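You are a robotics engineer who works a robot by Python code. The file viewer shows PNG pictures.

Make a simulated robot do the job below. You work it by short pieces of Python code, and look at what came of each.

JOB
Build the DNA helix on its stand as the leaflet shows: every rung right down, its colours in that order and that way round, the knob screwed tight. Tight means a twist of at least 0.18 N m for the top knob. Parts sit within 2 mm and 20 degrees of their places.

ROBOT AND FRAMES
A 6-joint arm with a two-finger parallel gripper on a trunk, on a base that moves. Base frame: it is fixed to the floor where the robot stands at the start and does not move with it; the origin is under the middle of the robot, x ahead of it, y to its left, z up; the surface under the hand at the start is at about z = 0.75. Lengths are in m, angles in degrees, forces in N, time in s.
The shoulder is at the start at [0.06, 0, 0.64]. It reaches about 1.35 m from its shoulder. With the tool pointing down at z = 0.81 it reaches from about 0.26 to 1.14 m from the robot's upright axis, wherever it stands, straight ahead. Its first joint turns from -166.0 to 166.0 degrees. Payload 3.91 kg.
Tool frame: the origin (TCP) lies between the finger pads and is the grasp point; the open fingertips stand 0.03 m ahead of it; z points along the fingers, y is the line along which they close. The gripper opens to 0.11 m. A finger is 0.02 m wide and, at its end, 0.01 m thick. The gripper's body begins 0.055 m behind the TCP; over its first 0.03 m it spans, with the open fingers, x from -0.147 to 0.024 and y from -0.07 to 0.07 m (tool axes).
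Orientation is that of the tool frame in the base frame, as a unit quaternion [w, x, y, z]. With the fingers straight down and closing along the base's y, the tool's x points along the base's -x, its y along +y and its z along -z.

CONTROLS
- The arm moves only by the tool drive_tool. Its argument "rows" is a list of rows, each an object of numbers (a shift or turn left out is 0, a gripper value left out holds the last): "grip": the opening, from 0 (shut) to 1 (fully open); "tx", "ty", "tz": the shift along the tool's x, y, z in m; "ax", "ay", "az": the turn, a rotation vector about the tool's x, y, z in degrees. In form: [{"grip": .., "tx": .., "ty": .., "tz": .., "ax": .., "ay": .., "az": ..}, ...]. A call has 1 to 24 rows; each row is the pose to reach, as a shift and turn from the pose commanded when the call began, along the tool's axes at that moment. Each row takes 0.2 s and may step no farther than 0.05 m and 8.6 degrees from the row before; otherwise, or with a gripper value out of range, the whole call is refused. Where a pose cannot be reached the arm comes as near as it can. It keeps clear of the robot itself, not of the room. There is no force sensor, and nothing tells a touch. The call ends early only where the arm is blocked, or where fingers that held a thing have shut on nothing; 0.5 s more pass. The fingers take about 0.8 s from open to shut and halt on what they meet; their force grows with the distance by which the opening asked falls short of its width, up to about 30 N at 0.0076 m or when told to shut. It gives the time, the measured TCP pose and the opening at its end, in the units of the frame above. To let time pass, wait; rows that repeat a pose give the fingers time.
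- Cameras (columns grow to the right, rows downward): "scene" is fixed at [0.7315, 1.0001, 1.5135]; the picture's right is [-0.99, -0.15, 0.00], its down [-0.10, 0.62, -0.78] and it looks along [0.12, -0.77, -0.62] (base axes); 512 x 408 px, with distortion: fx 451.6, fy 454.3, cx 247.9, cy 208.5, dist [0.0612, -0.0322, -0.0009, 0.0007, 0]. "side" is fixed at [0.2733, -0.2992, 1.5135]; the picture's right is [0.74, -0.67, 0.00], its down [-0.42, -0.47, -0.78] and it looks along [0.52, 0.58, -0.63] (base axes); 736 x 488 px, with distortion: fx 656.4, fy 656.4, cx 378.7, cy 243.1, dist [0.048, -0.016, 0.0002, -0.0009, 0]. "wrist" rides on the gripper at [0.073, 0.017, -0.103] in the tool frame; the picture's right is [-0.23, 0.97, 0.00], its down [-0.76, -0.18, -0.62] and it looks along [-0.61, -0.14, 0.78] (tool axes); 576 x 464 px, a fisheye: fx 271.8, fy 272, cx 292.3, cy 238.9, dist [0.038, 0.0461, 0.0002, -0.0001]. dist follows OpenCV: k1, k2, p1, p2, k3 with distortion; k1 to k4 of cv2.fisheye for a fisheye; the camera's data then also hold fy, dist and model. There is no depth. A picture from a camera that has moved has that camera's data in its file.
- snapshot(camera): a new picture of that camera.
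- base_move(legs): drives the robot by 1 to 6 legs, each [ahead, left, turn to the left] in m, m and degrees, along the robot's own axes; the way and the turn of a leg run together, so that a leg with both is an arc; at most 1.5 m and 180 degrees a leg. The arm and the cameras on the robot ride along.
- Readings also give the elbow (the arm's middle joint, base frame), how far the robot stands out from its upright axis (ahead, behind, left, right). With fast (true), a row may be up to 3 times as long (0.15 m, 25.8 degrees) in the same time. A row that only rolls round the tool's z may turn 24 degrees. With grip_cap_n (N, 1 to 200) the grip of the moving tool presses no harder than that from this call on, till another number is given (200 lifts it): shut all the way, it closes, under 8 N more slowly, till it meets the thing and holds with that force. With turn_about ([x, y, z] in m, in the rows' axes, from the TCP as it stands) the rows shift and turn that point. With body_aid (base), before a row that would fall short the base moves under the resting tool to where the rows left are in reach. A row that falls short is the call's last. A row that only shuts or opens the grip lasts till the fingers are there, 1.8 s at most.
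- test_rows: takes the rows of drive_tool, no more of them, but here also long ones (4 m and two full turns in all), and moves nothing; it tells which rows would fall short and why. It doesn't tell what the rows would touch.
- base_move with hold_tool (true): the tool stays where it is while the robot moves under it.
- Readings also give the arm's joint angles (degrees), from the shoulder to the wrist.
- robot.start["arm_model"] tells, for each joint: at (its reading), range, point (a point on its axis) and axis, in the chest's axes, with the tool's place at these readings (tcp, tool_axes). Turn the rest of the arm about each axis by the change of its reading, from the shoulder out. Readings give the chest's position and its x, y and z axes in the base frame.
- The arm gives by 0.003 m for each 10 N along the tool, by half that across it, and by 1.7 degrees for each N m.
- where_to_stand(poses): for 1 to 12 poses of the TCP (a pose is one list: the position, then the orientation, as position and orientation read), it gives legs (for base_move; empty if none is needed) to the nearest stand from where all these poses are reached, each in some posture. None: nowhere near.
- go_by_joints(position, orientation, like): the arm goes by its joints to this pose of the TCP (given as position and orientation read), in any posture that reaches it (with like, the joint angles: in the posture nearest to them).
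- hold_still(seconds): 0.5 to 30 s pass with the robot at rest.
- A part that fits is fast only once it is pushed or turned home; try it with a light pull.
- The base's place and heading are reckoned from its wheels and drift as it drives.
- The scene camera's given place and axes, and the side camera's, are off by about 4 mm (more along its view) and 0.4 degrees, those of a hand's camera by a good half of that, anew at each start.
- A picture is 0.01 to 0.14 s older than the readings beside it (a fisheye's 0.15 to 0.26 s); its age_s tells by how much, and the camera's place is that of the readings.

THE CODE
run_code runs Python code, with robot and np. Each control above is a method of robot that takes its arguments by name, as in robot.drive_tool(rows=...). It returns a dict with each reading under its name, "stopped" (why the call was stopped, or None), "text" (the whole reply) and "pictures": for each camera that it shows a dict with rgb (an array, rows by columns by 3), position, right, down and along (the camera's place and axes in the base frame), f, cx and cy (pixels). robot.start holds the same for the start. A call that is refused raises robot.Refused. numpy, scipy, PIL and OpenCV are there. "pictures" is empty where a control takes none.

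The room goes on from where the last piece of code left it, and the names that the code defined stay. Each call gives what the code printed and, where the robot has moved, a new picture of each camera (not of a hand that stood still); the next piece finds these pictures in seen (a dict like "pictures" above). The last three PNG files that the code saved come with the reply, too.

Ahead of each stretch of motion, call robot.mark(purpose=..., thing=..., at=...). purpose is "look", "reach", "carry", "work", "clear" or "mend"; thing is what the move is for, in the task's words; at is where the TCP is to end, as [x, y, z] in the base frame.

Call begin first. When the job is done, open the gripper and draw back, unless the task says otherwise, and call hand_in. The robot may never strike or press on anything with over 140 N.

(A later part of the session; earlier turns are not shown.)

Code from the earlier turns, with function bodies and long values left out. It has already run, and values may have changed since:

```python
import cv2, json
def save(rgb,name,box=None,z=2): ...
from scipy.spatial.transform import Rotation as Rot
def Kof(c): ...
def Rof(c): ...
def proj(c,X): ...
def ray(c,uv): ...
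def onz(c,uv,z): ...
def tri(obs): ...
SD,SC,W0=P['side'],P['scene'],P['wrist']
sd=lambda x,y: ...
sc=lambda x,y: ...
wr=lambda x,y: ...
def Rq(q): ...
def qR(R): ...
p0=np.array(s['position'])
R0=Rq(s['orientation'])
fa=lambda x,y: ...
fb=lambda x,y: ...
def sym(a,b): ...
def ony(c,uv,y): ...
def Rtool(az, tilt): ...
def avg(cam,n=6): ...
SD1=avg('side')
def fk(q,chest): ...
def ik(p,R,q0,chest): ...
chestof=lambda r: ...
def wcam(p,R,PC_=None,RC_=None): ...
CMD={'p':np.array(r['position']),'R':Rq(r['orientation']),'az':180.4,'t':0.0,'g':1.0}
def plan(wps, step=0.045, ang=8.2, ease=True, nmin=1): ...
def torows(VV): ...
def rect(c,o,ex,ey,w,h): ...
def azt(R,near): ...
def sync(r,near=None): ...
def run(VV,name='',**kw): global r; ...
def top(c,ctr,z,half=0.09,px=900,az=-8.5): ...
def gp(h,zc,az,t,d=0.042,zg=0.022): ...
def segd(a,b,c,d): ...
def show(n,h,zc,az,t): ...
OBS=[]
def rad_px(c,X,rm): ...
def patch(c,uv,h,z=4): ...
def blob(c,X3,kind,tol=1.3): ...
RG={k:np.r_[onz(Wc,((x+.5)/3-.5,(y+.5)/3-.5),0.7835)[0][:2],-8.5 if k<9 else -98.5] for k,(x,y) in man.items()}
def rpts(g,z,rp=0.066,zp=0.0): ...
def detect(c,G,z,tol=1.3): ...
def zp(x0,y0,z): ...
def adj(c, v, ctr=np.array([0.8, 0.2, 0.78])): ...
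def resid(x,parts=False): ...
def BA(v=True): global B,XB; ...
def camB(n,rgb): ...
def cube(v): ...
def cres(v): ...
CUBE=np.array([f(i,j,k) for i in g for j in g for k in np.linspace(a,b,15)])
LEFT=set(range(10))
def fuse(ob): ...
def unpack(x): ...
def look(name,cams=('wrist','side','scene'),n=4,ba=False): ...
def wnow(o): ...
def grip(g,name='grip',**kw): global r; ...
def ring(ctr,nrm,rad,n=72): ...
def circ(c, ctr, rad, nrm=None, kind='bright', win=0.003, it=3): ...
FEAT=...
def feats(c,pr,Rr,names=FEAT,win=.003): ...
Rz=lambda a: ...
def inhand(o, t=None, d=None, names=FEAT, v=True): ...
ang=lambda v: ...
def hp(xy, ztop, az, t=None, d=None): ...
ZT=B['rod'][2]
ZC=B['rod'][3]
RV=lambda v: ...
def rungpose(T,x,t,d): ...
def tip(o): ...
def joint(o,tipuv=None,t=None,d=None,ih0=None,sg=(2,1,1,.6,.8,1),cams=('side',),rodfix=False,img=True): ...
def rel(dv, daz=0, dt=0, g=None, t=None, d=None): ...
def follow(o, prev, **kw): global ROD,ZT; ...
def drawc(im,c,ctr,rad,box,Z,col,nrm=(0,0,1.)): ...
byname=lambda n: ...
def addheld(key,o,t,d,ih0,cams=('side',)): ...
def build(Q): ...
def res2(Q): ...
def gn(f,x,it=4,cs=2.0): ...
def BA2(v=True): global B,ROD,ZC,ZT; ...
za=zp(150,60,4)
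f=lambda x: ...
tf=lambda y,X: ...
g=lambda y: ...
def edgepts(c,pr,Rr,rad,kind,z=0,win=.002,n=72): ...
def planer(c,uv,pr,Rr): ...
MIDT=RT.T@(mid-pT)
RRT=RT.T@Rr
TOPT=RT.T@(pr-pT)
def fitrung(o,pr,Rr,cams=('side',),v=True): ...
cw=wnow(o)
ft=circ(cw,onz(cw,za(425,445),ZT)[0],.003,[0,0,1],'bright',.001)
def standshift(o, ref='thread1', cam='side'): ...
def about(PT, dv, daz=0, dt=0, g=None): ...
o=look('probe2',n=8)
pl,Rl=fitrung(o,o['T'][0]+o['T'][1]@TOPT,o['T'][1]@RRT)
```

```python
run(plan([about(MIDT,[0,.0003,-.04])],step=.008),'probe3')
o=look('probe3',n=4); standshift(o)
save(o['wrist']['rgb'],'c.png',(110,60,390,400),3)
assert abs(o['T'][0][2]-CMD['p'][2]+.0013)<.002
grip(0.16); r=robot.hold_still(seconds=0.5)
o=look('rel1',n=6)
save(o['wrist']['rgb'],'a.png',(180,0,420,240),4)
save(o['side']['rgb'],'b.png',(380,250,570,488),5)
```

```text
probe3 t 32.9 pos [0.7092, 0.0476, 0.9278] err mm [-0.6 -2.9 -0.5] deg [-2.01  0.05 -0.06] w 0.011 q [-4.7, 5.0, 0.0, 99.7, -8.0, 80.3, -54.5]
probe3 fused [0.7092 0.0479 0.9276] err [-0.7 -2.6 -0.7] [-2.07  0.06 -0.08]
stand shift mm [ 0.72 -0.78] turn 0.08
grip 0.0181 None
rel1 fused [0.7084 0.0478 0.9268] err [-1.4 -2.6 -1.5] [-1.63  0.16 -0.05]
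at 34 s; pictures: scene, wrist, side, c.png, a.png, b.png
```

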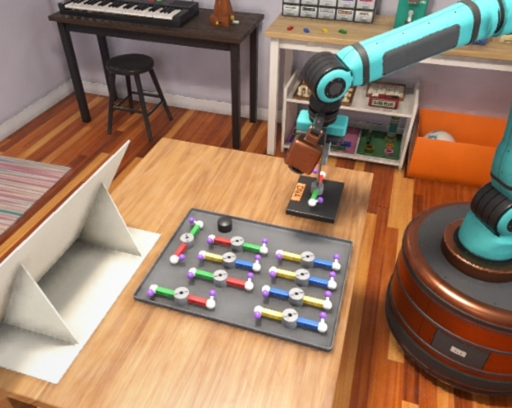

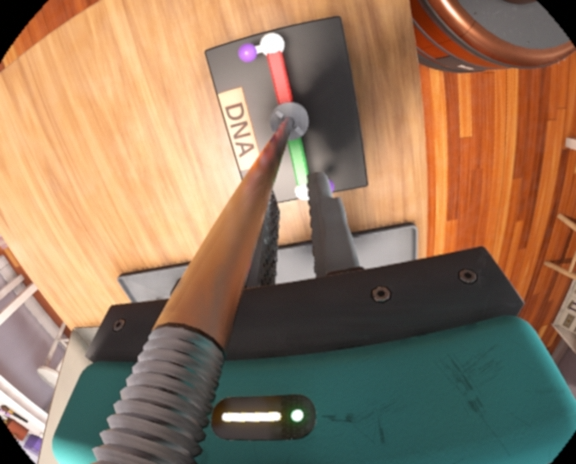

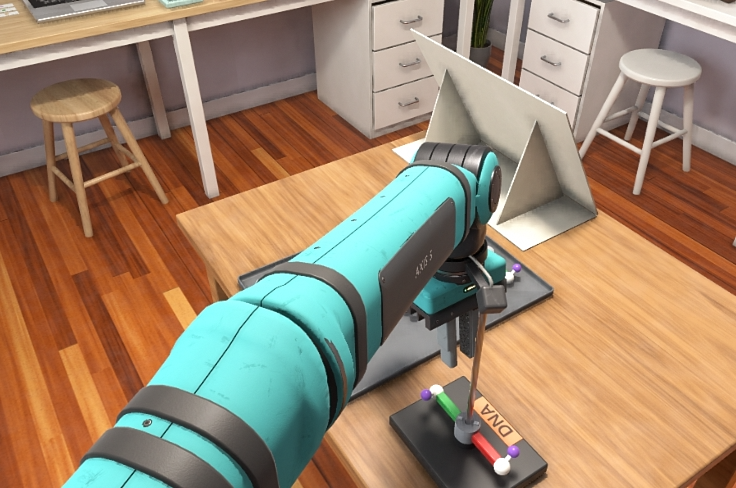

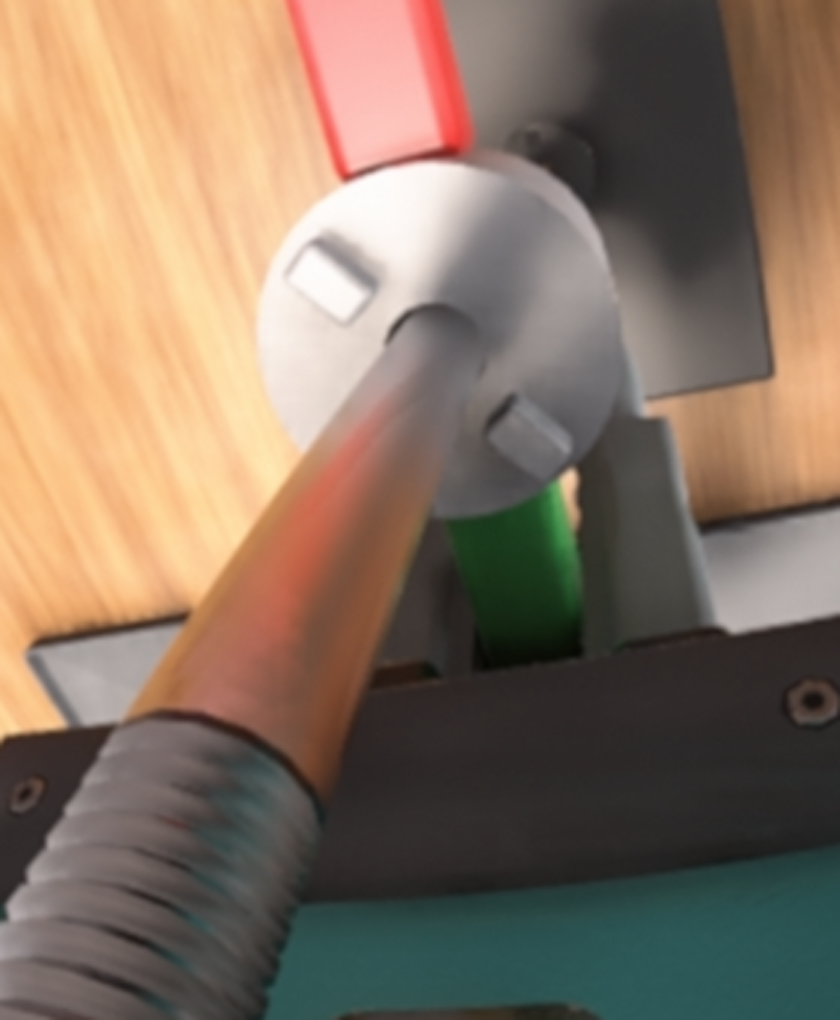

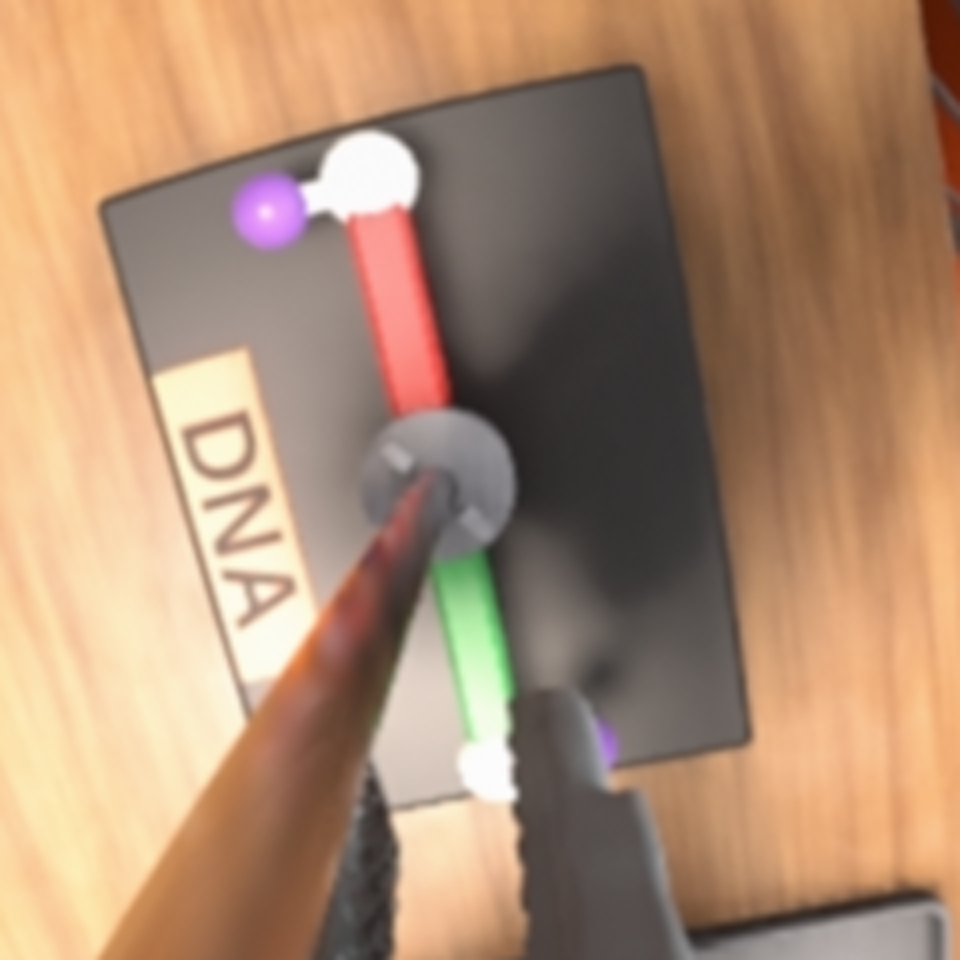

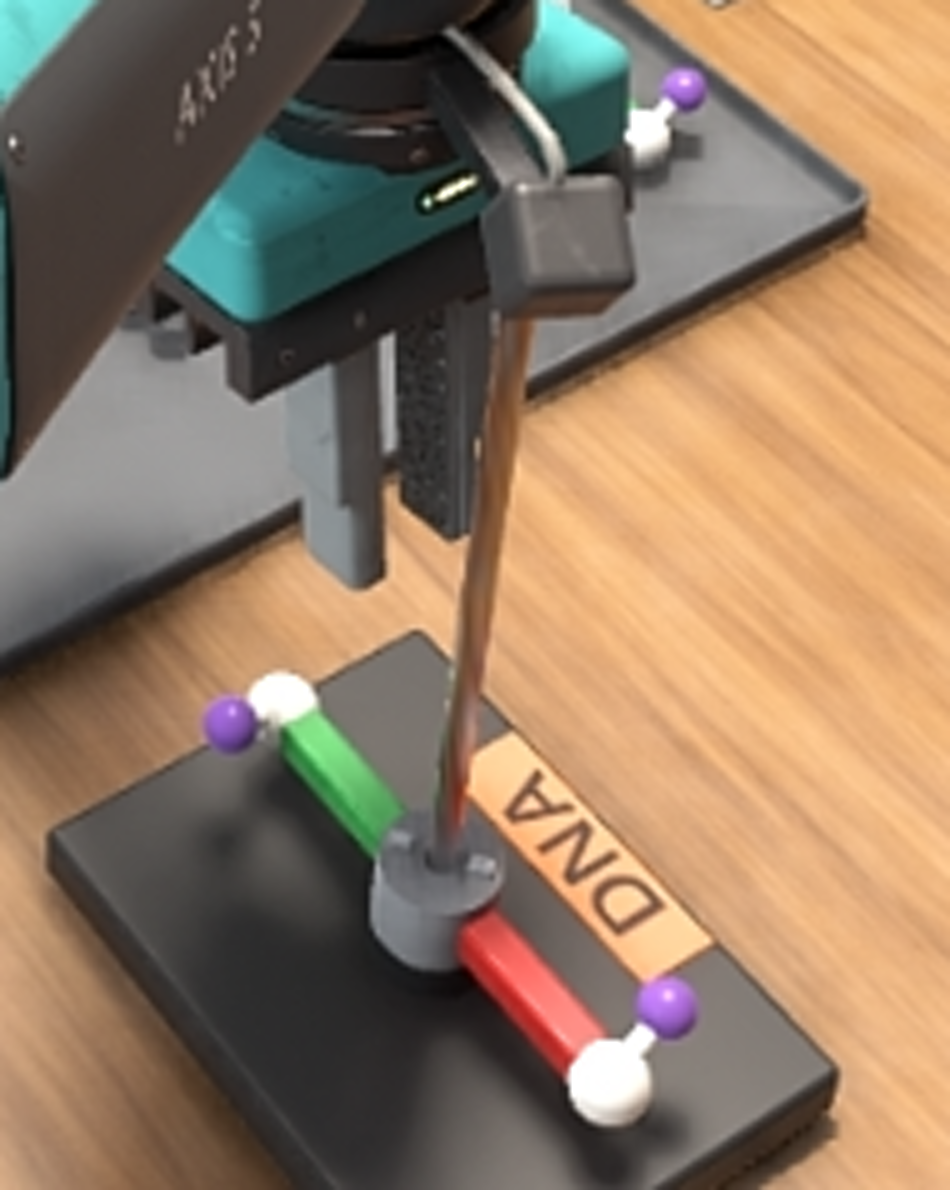

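```python
standshift(o); standshift(o,cam='scene')
ROD=B['P','tip'][:2]+[.0003,-.0008]
def seat(o,k,yaw,cams=('side','scene','wrist'),z=None):
    pr=np.r_[ROD,ZC+.024*k if z is None else z]; x=np.r_[pr*1e3,yaw]; CS={n:(wnow(o) if n=='wrist' else camB(n,o[n]['rgb'])) for n in cams}
    for _ in range(2):
        Fs={n:{a:b for a,b in feats(c,x[:3]*1e-3,Rz(x[3]),['pf','pn'],.004).items() if b[2]>.65} for n,c in CS.items()}
        f=lambda x:np.concatenate([(x[:2]-ROD*1e3)/.5,[(x[2]-pr[2]*1e3)/20,(x[3]-yaw)/20]]+[(proj(CS[n],x[:3]*1e-3+Rz(x[3])@FEAT[a][0]+[0,0,B['zp']])[0]-b[0])/(.25 if n!='wrist' else 1) for n,F in Fs.items() for a,b in F.items()])
        x,sv=gn(f,x)
    print('rung',k,{n:list(F) for n,F in Fs.items()},'xy',x[:2].round(1),'top %.1f +-%.1f'%(x[2],sv[2]),'less k*24: %.1f'%(x[2]-24*k),'yaw %.1f'%x[3],'rms %.1f'%np.sqrt((f(x)**2).mean())); return x
x1=seat(o,1,-97.7); seat(o,1,-97.7,('side',)); seat(o,1,-97.7,('scene',))
box=(435,405,495,460);Z=14; ims=[]
for rgb,xy in((SD1['rgb'],B['P','col'][:2]),(o['side']['rgb'],x1[:2]*1e-3)):
    im=cv2.resize(np.ascontiguousarray((255*(rgb[box[1]:box[3],box[0]:box[2]]/255.)**.55).astype(np.uint8)),None,fx=Z,fy=Z,interpolation=cv2.INTER_CUBIC)
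    drawc(im,B['side'],np.r_[xy,x1[2]*1e-3-.024],.016,box,Z,(0,255,0)); drawc(im,B['side'],np.r_[xy,.768],.016,box,Z,(255,0,0)); ims.append(im)
drawc(ims[1],B['side'],x1[:3]*1e-3,.016,box,Z,(0,0,255)); save(np.hstack(ims),'a.png',z=1)
for t in (24,36,38,40):
    Pw=gp((0,0),0,0,t,0,.027)+CUBE@Rtool(0,t).T; print(t,'gap mm %.1f'%(1000*(np.hypot(Pw[:,0],Pw[:,1]).min()-.004)),'height',Pw[:,2].min().round(3))
save(np.hstack([byname('down1')['scene']['rgb'][170:290,350:450],OBS[0]['scene']['rgb'][10:130,230:330]]),'b.png',z=8)
```

```text
stand shift mm [ 0.68 -0.75] turn 0.06
stand shift mm [ 0.57 -0.76] turn 0.42
rung 1 {'side': ['pf', 'pn'], 'scene': ['pf', 'pn'], 'wrist': ['pf']} xy [704.   12.7] top 805.3 +-0.4 less k*24: 781.3 yaw -98.6 rms 0.6
rung 1 {'side': ['pf', 'pn']} xy [704.1  12.7] top 805.3 +-0.8 less k*24: 781.3 yaw -98.5 rms 0.6
rung 1 {'scene': ['pf', 'pn']} xy [704.3  12.2] top 804.9 +-0.7 less k*24: 780.9 yaw -99.1 rms 0.1
24 gap mm 2.7 height 0.148
36 gap mm 7.3 height 0.149
38 gap mm 11.1 height 0.149
40 gap mm 15.6 height 0.148
at 34 s; pictures: a.png, b.png
```

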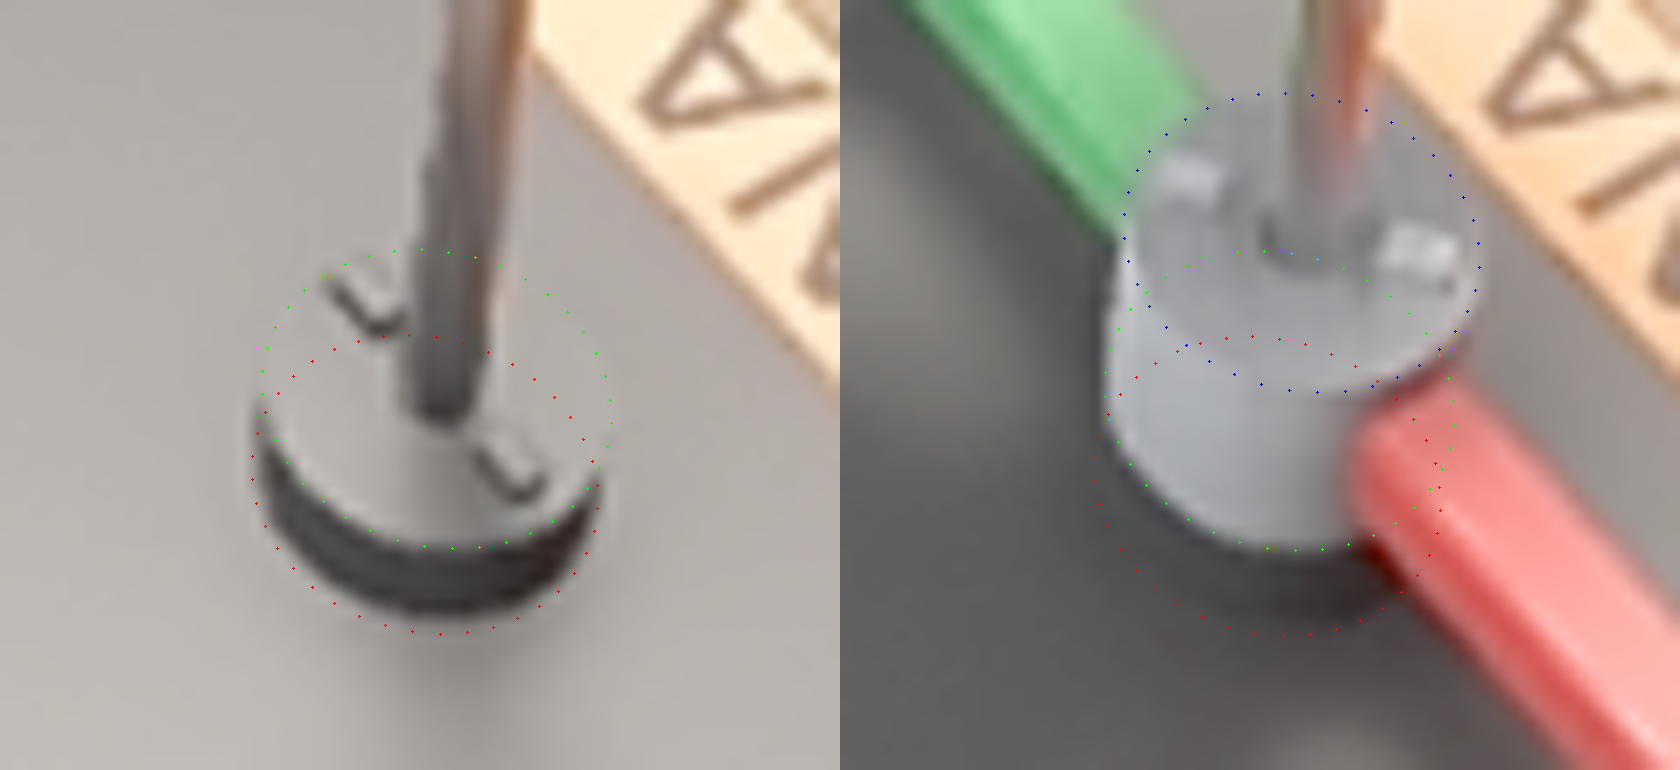

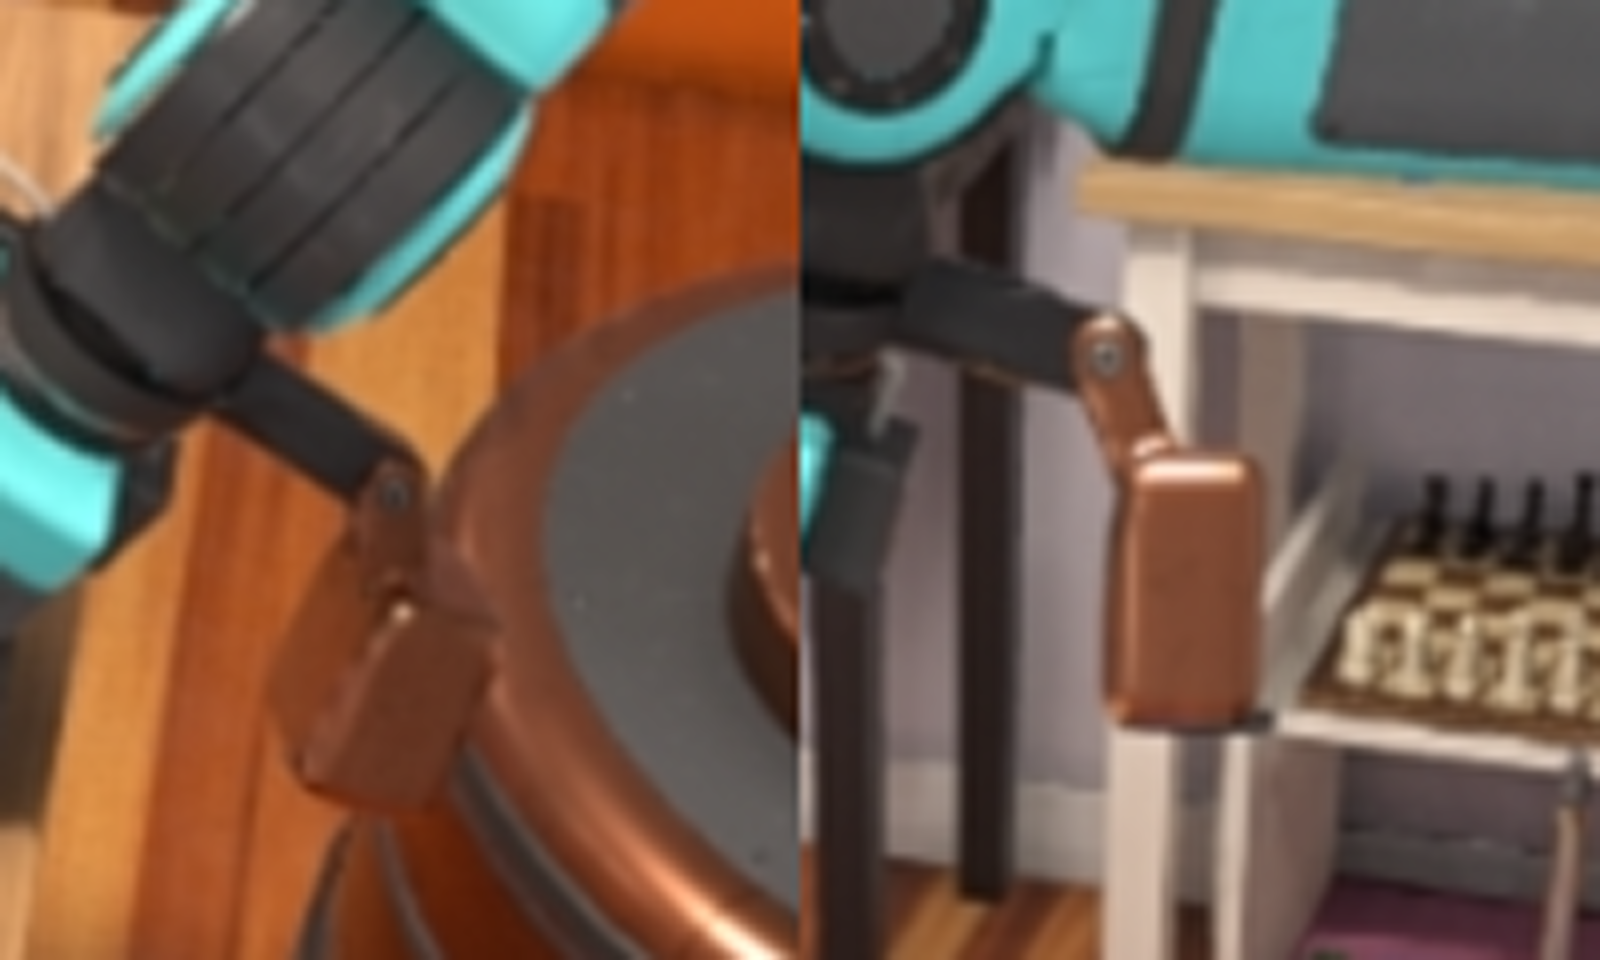

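```python
ZC=0.7812
def tooltri(L):
    f=lambda v:np.concatenate([proj(c,T[0]+T[1]@v*1e-3)[0]-uv for c,T,uv in L]); v,_=gn(f,np.array([-130.,-30,-70])); print(v.round(1),f(v).round(1)); return v*1e-3
zb2=lambda x,y:zp(230,10,8)(x-800,y)
Ts={n:byname(n)['T'] for n in('base2','way1','down1','jam','thread1')}
ci=tooltri([(B['scene'],Ts['base2'],zb2(1120,724)),(B['scene'],Ts['way1'],zp(300,10,8)(735,1078)),(B['scene'],Ts['down1'],zp(350,170,8)(298,792)),(SD,(p0,R0),fb(1150,805))])
co=tooltri([(B['scene'],Ts['base2'],zb2(1260,722)),(B['scene'],Ts['way1'],zp(300,10,8)(887,1098)),(B['scene'],Ts['down1'],zp(350,170,8)(417,810)),(SD,(p0,R0),fb(1243,715)),(B['scene'],Ts['jam'],zp(270,80,7)(86,532))])
def onplane(c,T,uv,ax_,val):
    d=T[1].T@ray(c,uv)[0]; o_=T[1].T@(c['position']-T[0]); return o_+d*(val-o_[ax_])/d[ax_]
print('outer +y',onplane(B['scene'],Ts['jam'],zp(270,80,7)(277,607),0,co[0]))
ln=tooltri([(B['scene'],Ts['jam'],zp(270,80,7)(170,602)),(B['scene'],Ts['base2'],zb2(1275,725))])
for t in (20,24,27,39):
    print(t,[(gp((0,0),0,0,t,0,.026)+Rtool(0,t)@v).round(3) for v in(ci,co,ln)])
```

```text
[-114.9  -46.3  -61.2] [ 0.7 -0.1  1.1 -1.  -0.  -1.4  0.3  1.9]
[-143.4  -49.5  -76.6] [-1.  -1.8 -0.6 -1.4  0.5  0.6  2.1  0.7  1.9  0.8]
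outer +y [-0.1434  0.0041 -0.0557]
[-152.1  -26.2  -62.7] [ 0.1 -0.2  0.1  0.2]
20 [array([-0.138,  0.046,  0.043]), array([-0.17 ,  0.05 ,  0.047]), array([-0.173,  0.026,  0.031])]
24 [array([-0.14 ,  0.046,  0.033]), array([-0.173,  0.05 ,  0.035]), array([-0.175,  0.026,  0.019])]
27 [array([-0.142,  0.046,  0.026]), array([-0.174,  0.05 ,  0.026]), array([-0.176,  0.026,  0.01 ])]
39 [array([-0.144,  0.046, -0.005]), array([-0.176,  0.05 , -0.011]), array([-0.174,  0.026, -0.027])]
at 34 s; pictures: none, as the robot has not moved
```

```python
def resync(o,k=1.0):
    E=Rot.from_matrix(o['T'][1]@CMD['R'].T).as_rotvec(degrees=True); R=RV(E*k)@CMD['R']; az,t=azt(R,CMD['az']); CMD.update(R=R,az=az,t=t)
def locate(o):
    D=detect(wnow(o),{k:RG[k] for k in LEFT},B['z'],.8); o['det']=D
    X=[rpts(RG[k],B['z'],B['rp'],B['zp'])[j] for k,j,_ in D]; U=np.array([b for _,_,b in D])
    f=lambda v:np.r_[((proj(wcam(o['T'][0]+v[:3]*1e-3,RV(v[3:])@o['T'][1],B['PC'],B['RC']),X)-U)/.3).ravel(),v/[1,1,1,.15,.15,.15]]
    v,_=gn(f,np.zeros(6)); print('locate',len(D),v.round(2),'rms %.2f'%np.sqrt((f(v)**2).mean())); o['Tj']=(o['T'][0]+v[:3]*1e-3,RV(v[3:])@o['T'][1]); return o['Tj']
LEFT.discard(0)
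resync(o); CMD['p']=o['T'][0].copy()
TH,DD,ZG=39,0.0,0.027; K=3
g=hp(RG[K],B['z'],RG[K][2])[0]; zt=Rtool(RG[K][2],TH)[:,2]; p=CMD['p']
VV=plan([(p+[-.012,.002,.028],CMD['az'],CMD['t']),(p+[-.025,.09,.04],-85,14,.3),(g-.13*zt+[.02,-.04,0],-20,35,.44),(g-.045*zt,RG[K][2],TH,.44)])
robot.mark(purpose="reach",thing="rung 2 (blue-yellow)",at=list(g))
print(len(VV)); run(VV,'pre2'); o=look('pre2'); locate(o)
save(o['wrist']['rgb'],'a.png',(130,0,460,290),3)
```

```text
15
pre2 t 37.6 pos [0.6796, 0.3822, 0.8199] err mm [-0.1  0.5 -1.3] deg [-0.13  0.14  0.11] w 0.0479 q [-34.0, 17.3, 0.0, 99.9, -45.3, 52.6, -91.4]
pre2 fused [0.6795 0.3825 0.8197] err [-0.2  0.9 -1.5] [-0.17  0.09  0.04]
locate 12 [ 0.25 -0.27 -0.94  0.12 -0.01  0.05] rms 0.86
at 38 s; pictures: scene, wrist, side, a.png
```

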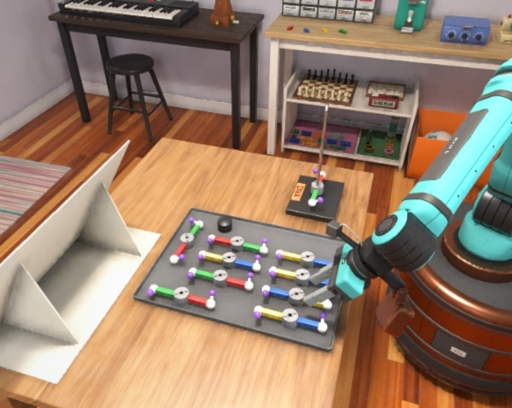

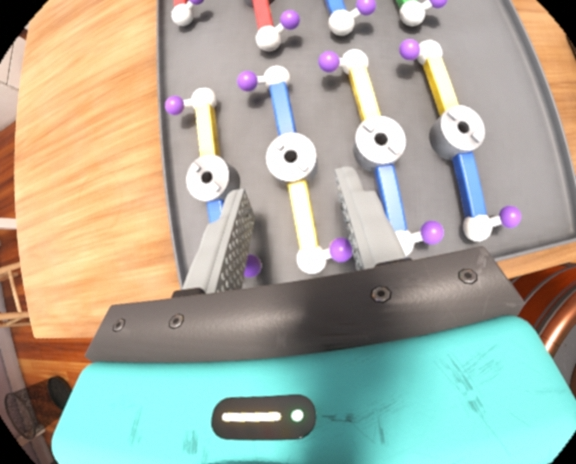

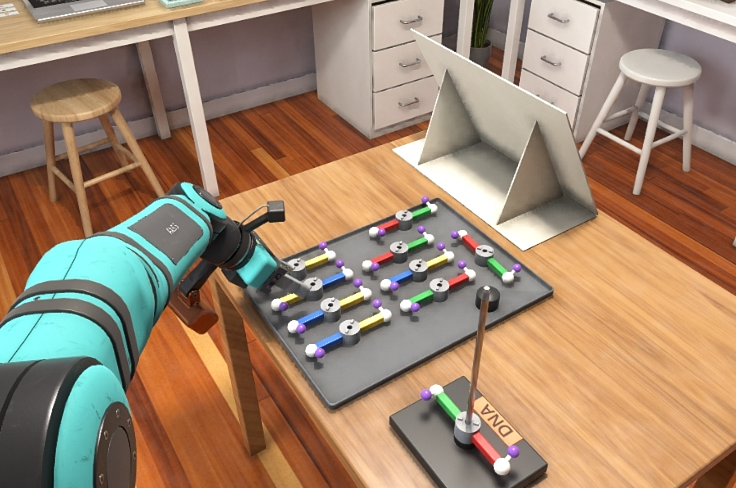

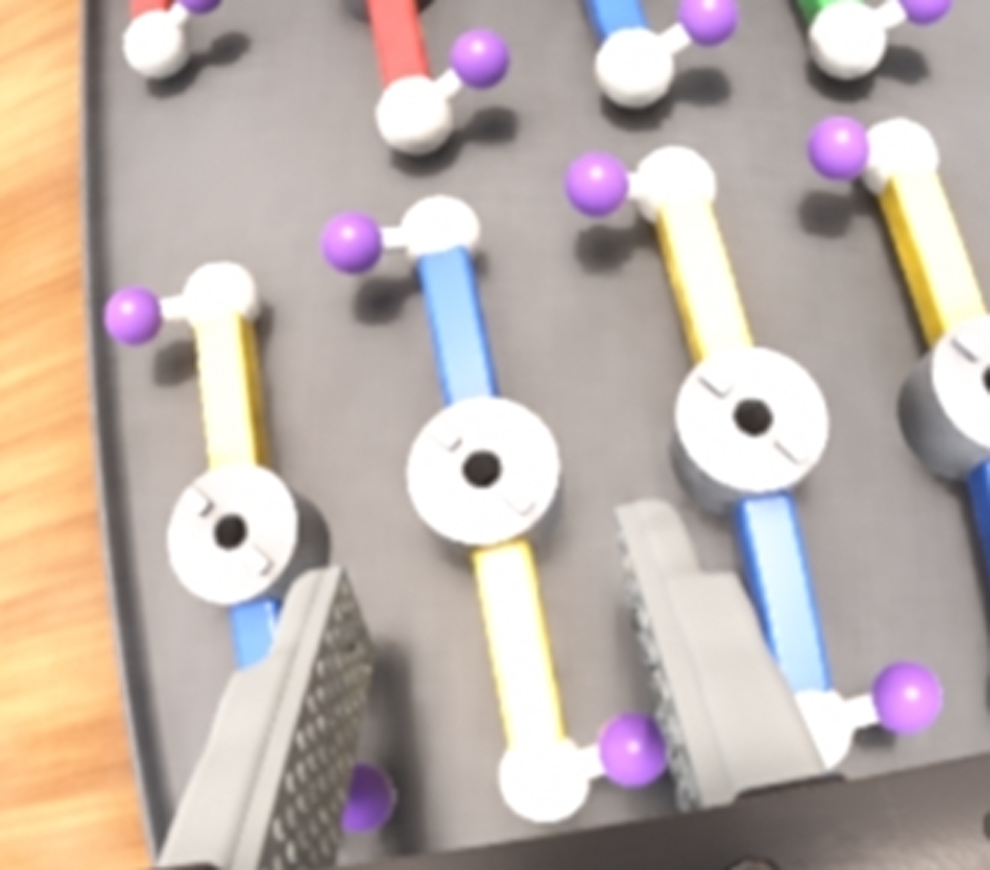

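```python
def ihflat(o,k,dyaw=0):
    # the gripped rung still lies flat on the tray: its pose in the hand
    T=locate(o); c=wcam(*T,B['PC'],B['RC']); c['rgb']=o['wrist']['rgb']; x=np.r_[RG[k][:2]*1e3,CMD['az']+dyaw]
    Fs=feats(c,np.r_[x[:2]*1e-3,B['z']],Rz(x[2]),['hub','hole','pf','wf'])
    f=lambda x:np.concatenate([(proj(c,np.r_[x[:2]*1e-3,B['z']]+Rz(x[2])@FEAT[n][0])[0]-a[0])*a[2]**2/.3 for n,a in Fs.items()])
    x,_=gn(f,x); pn,Rn=gp((0,0),-.012,0,TH,DD,ZG),Rtool(0,TH); M=T[1]@Rn.T
    ih=np.r_[(M.T@(np.r_[x[:2]*1e-3,B['z']]-T[0])+pn)*1e3,Rot.from_matrix(M.T@Rz(x[2])).as_rotvec(degrees=True)]
    print(' '.join('%s(%.1f,%.1f|%.1f)'%(n,*a[0],a[2]) for n,a in Fs.items()),'ih',ih.round(2),'rms %.1f'%np.sqrt((f(x)**2).mean())); return ih
CMD['p']=o['Tj'][0].copy(); resync(o,.5)
run(plan([(g+[0,0,.0005],RG[K][2],TH)],step=.02),'down2'); grip(0); LEFT.discard(K)
o=look('grip2'); IH=ihflat(o,K)
save(o['wrist']['rgb'],'a.png',(180,40,420,290),4)
```

```text
down2 t 38.8 pos [0.7092, 0.3773, 0.7885] err mm [ 1.5 -0.5  1.7] deg [-0.13  0.14  0.11] w 0.0479 q [-32.0, 19.7, 0.0, 100.0, -46.6, 49.7, -90.8]
grip 0.0307 None
grip2 fused [0.7082 0.3773 0.7888] err [ 0.4 -0.5  2. ] [-0.14 -0.09  0.04]
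locate 8 [-0.2   0.73 -0.38  0.18 -0.11 -0.07] rms 0.84
hub(289.4,192.4|0.9) hole(289.3,192.5|1.0) pf(235.9,94.6|0.8) wf(272.6,91.1|0.5) ih [-0.21  0.19 -2.17 -0.06  0.2  -0.12] rms 0.5
at 39 s; pictures: scene, wrist, side, a.png
```

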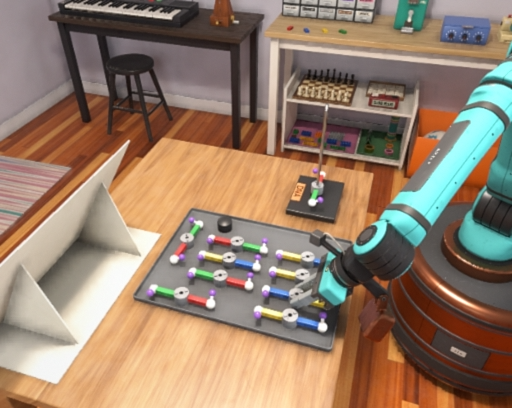

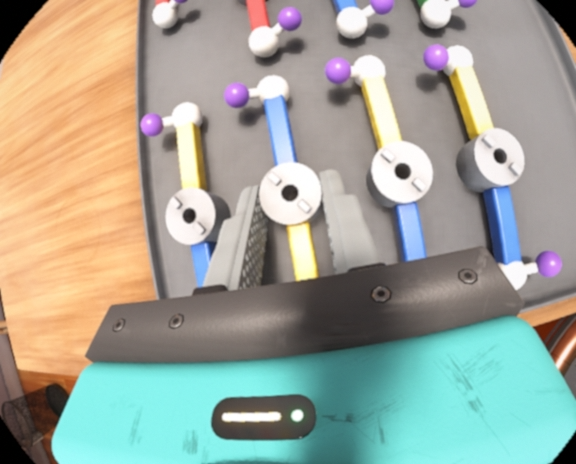

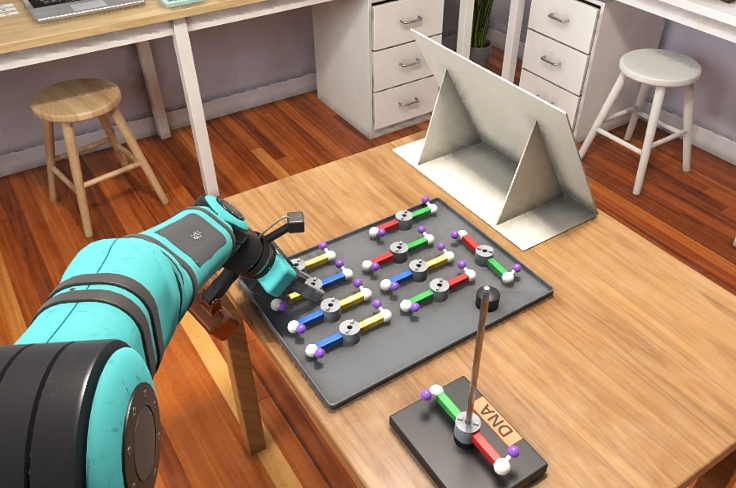

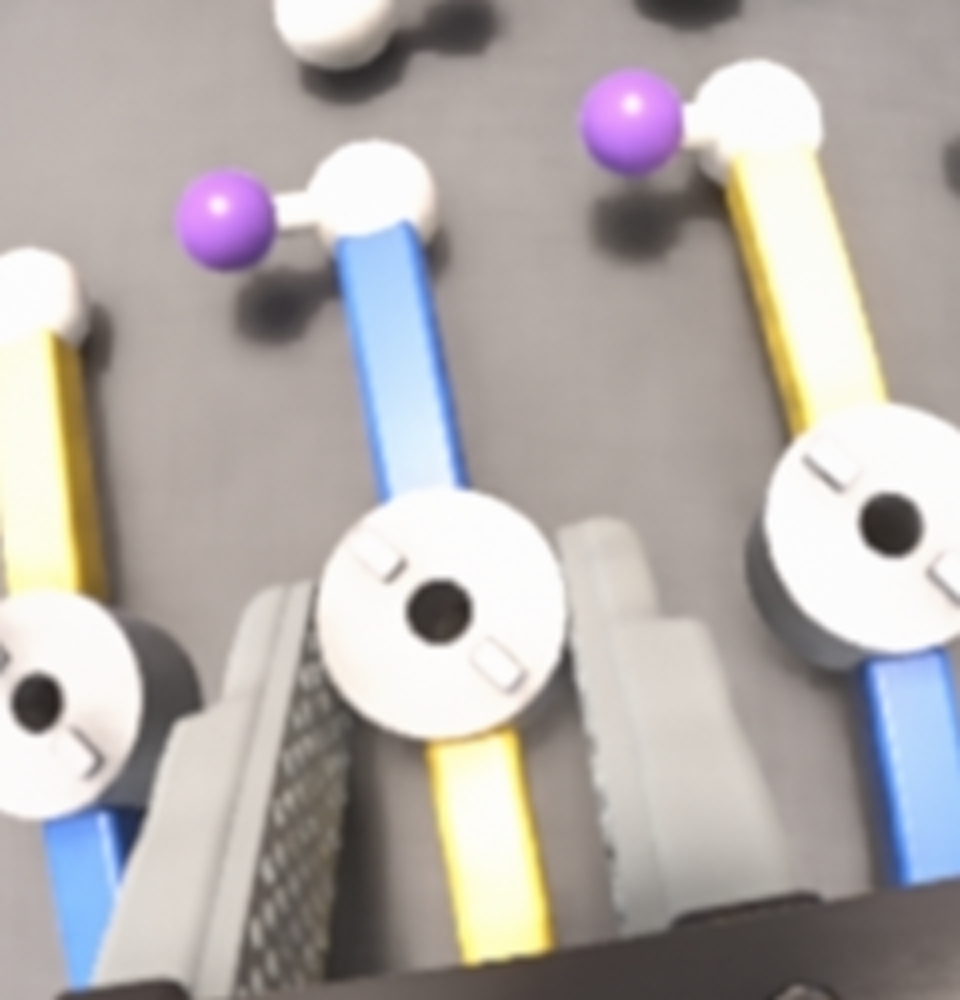

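```python
def tip(o,cam='wrist'):
    c=wnow(o) if cam=='wrist' else camB(cam,o[cam]['rgb']); X=np.r_[ROD,ZT]; best=None
    for dx in (0,-.0015,.0015):
        for dy in (0,-.0015,.0015):
            f=circ(c,X+[dx,dy,0],.0029,[0,0,1],'bright',.0015)
            if f is not None and abs(f[1]-.003)<.0006 and (best is None or f[2]>best[2]): best=f
    print('tip',cam,best); return None if best is None else proj(c,best[0])[0]
TIPSD=tip(o,'side'); print(TIPSD,onz(B['side'],TIPSD,ZT)); ROD=onz(B['side'],TIPSD,ZT)[0][:2]
def nearxy(az): return ROD-(Rz(az)@[.032,.02,0])[:2]
A=-62.3
robot.mark(purpose="carry",thing="rung 2 (blue-yellow)",at=list(hp(ROD,ZC+.048,A)[0]))
VV=plan([hp(RG[K],B['z']+.06,RG[K][2]),hp((0.69,0.22),1.0,-38),hp(nearxy(A)+[-.005,.06],ZT+.042,-56),hp(nearxy(A),ZT+.037,A)])
print(len(VV)); run(VV,'carry2')
o=look('near2',n=6); tv=tip(o); on=joint(o,tv,ih0=IH,sg=(.5,.5,.7,.4,.6,.5))
save(o['wrist']['rgb'],'a.png',(180,40,420,290),4)
save(o['side']['rgb'],'b.png',(370,190,550,340),6)
```

```text
tip side (array([0.704 , 0.0124, 1.0378]), np.float64(0.003047334245353072), np.float64(1.0))
[486.362  287.5831] [[0.704  0.0124 1.0378]]
13
carry2 t 42.5 pos [0.6621, 0.0449, 1.084] err mm [-1.4 -1.6  0.2] deg [ 0.03 -0.18  0.25] w 0.0307 q [-16.3, -0.9, 0.0, 94.5, -38.5, 93.2, -79.9]
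near2 fused [0.6625 0.0451 1.084 ] err [-1.1 -1.3  0.2] [ 0.03 -0.16  0.27]
tip wrist (array([0.7031, 0.0118, 1.0378]), np.float64(0.0031204831316195775), np.float64(1.0))
wrist hub(289.2,192.4|0.9) hole(289.3,192.5|0.9) pf(236.2,95.1|1.0) wf(272.6,91.2|0.7)
side hub(455.9,267.5|0.5) hole(455.4,267.4|1.0) pf(520.9,269.8|0.7) pn(389.6,265.0|0.8)
cost 7.2 hand [ 1.   -0.07  0.07  0.01  0.01  0.03] ih [-0.1   0.26 -2.49 -0.05  0.19 -0.14] rod [-0.16 -0.46  0.47]
hub bottom - tip mm [-32.21  18.43  10.3 ] top z 1.0726 yaw -62.13 lean deg [-0.02 -0.19]
at 43 s; pictures: scene, wrist, side, a.png, b.png
```

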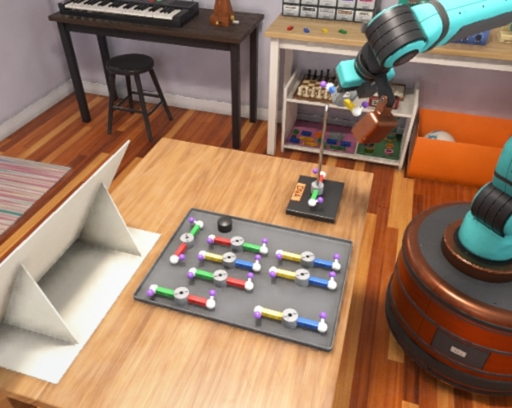

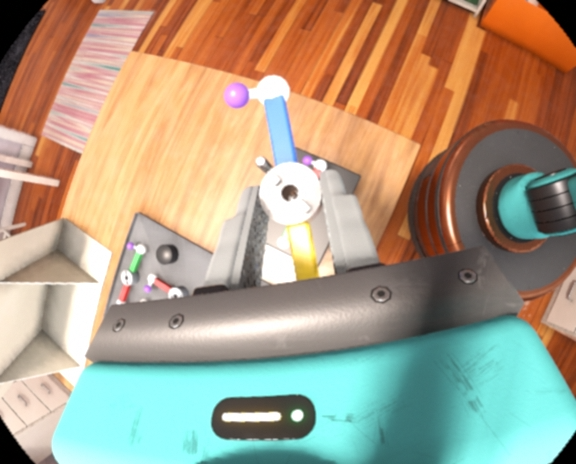

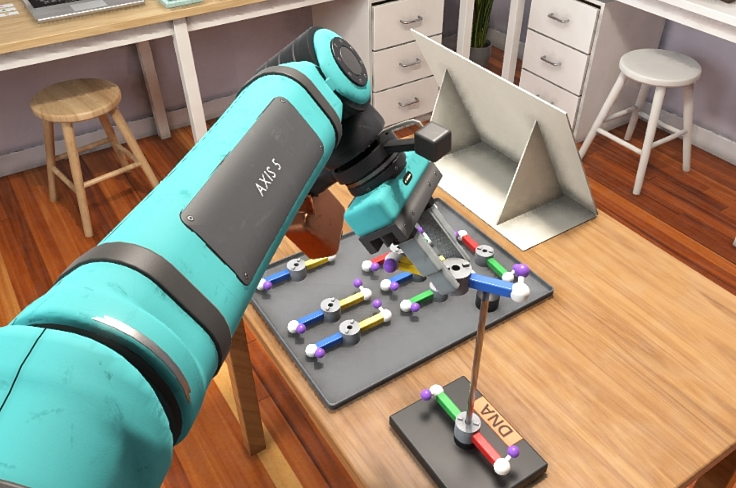

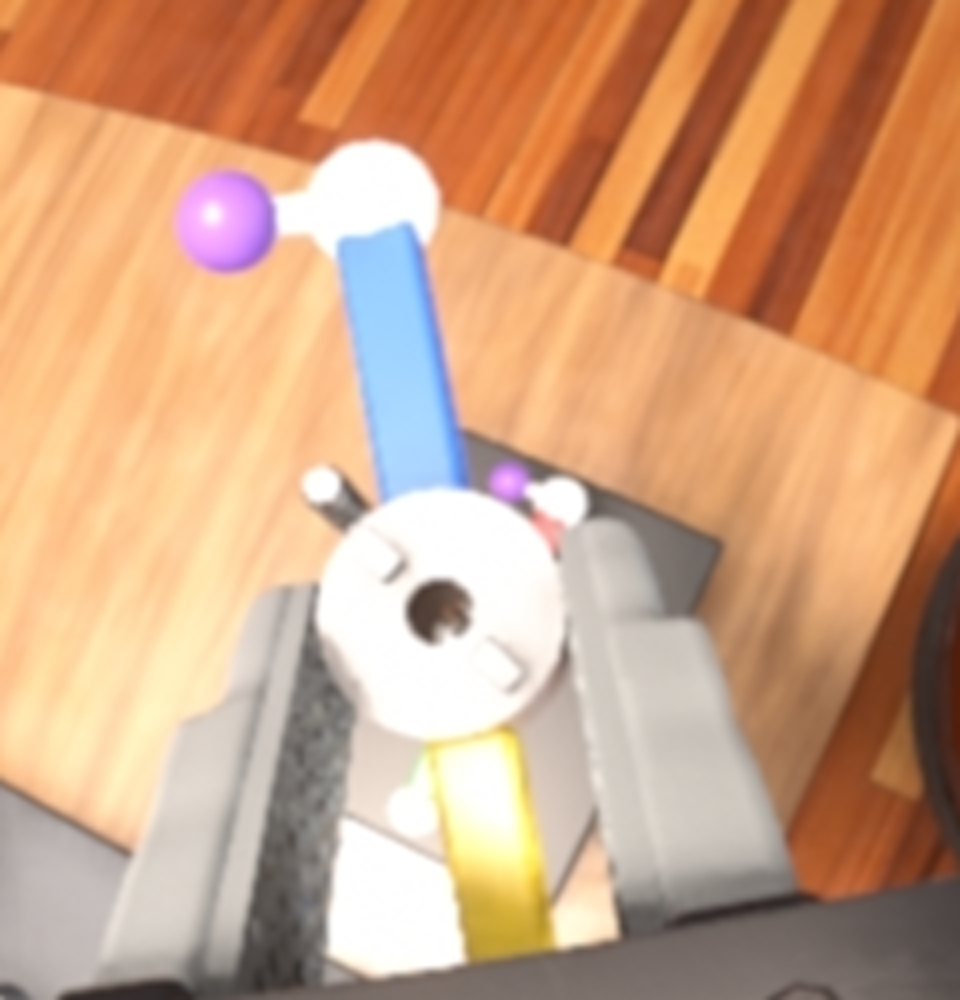

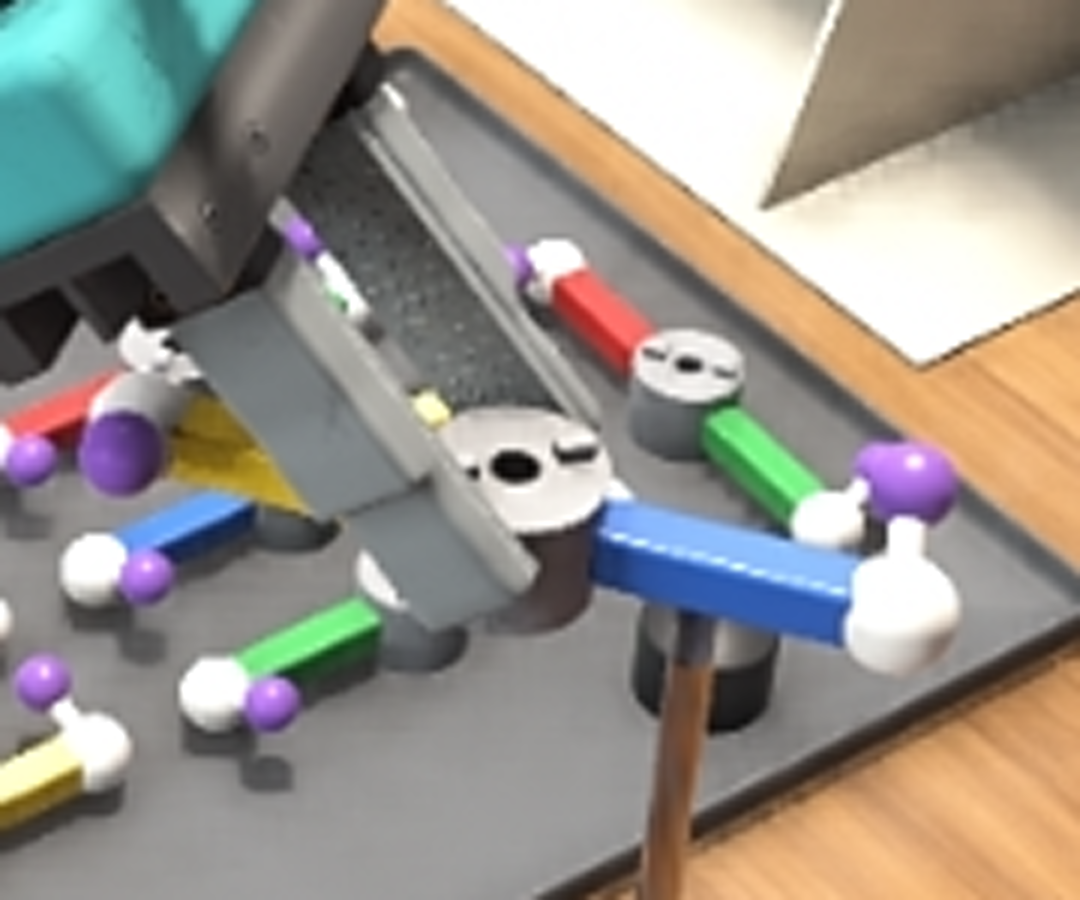

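```python
def over(on,name,yaw,h=.003,cams=('side','scene')):
    d=-on['off']+[0,0,h]
    run(plan([rel(d*[.8,.8,.4]),rel(d,daz=yaw-on['yaw'])],step=.02),name)
    o=look(name,n=6); return follow(o,on,cams=cams)
resync(o,.5)
o=over(on,'over2',A)
save(o['wrist']['rgb'],'a.png',(230,130,350,250),8)
save(o['scene']['rgb'],'b.png',(290,60,390,140),10)
```

```text
over2 t 43.3 pos [0.6954, 0.0254, 1.0781] err mm [-0.4 -2.7  1.6] deg [ 0.14 -0.09  0.17] w 0.0307 q [-13.0, 0.6, 0.0, 93.5, -38.8, 90.7, -82.1]
over2 fused [0.6957 0.0267 1.0781] err [-0.2 -1.4  1.6] [ 0.16 -0.14  0.19]
wrist hub(289.4,192.3|0.9) hole(289.2,192.4|1.0) pf(236.1,95.1|1.0) wf(272.6,91.2|0.7)
side hub(489.7,267.6|0.6) hole(489.5,267.5|1.0) pf(554.9,270.6|0.9) pn(424.8,265.1|0.9) wf(552.7,291.2|0.5)
scene hub(328.8,92.3|0.7) pf(309.3,82.4|1.0) pn(349.0,102.4|1.0) wf(316.1,85.8|0.7) wn(340.8,109.1|1.0)
cost 6.0 hand [-0.55  0.34 -0.73  0.    0.    0.01] ih [-0.09  0.26 -2.68 -0.02  0.11 -0.13] rod [-0.02  0.02 -0.01]
hub bottom - tip mm [0.45 0.27 3.46] top z 1.0658 yaw -62.27 lean deg [-0.08 -0.24]
at 43 s; pictures: scene, wrist, side, a.png, b.png
```

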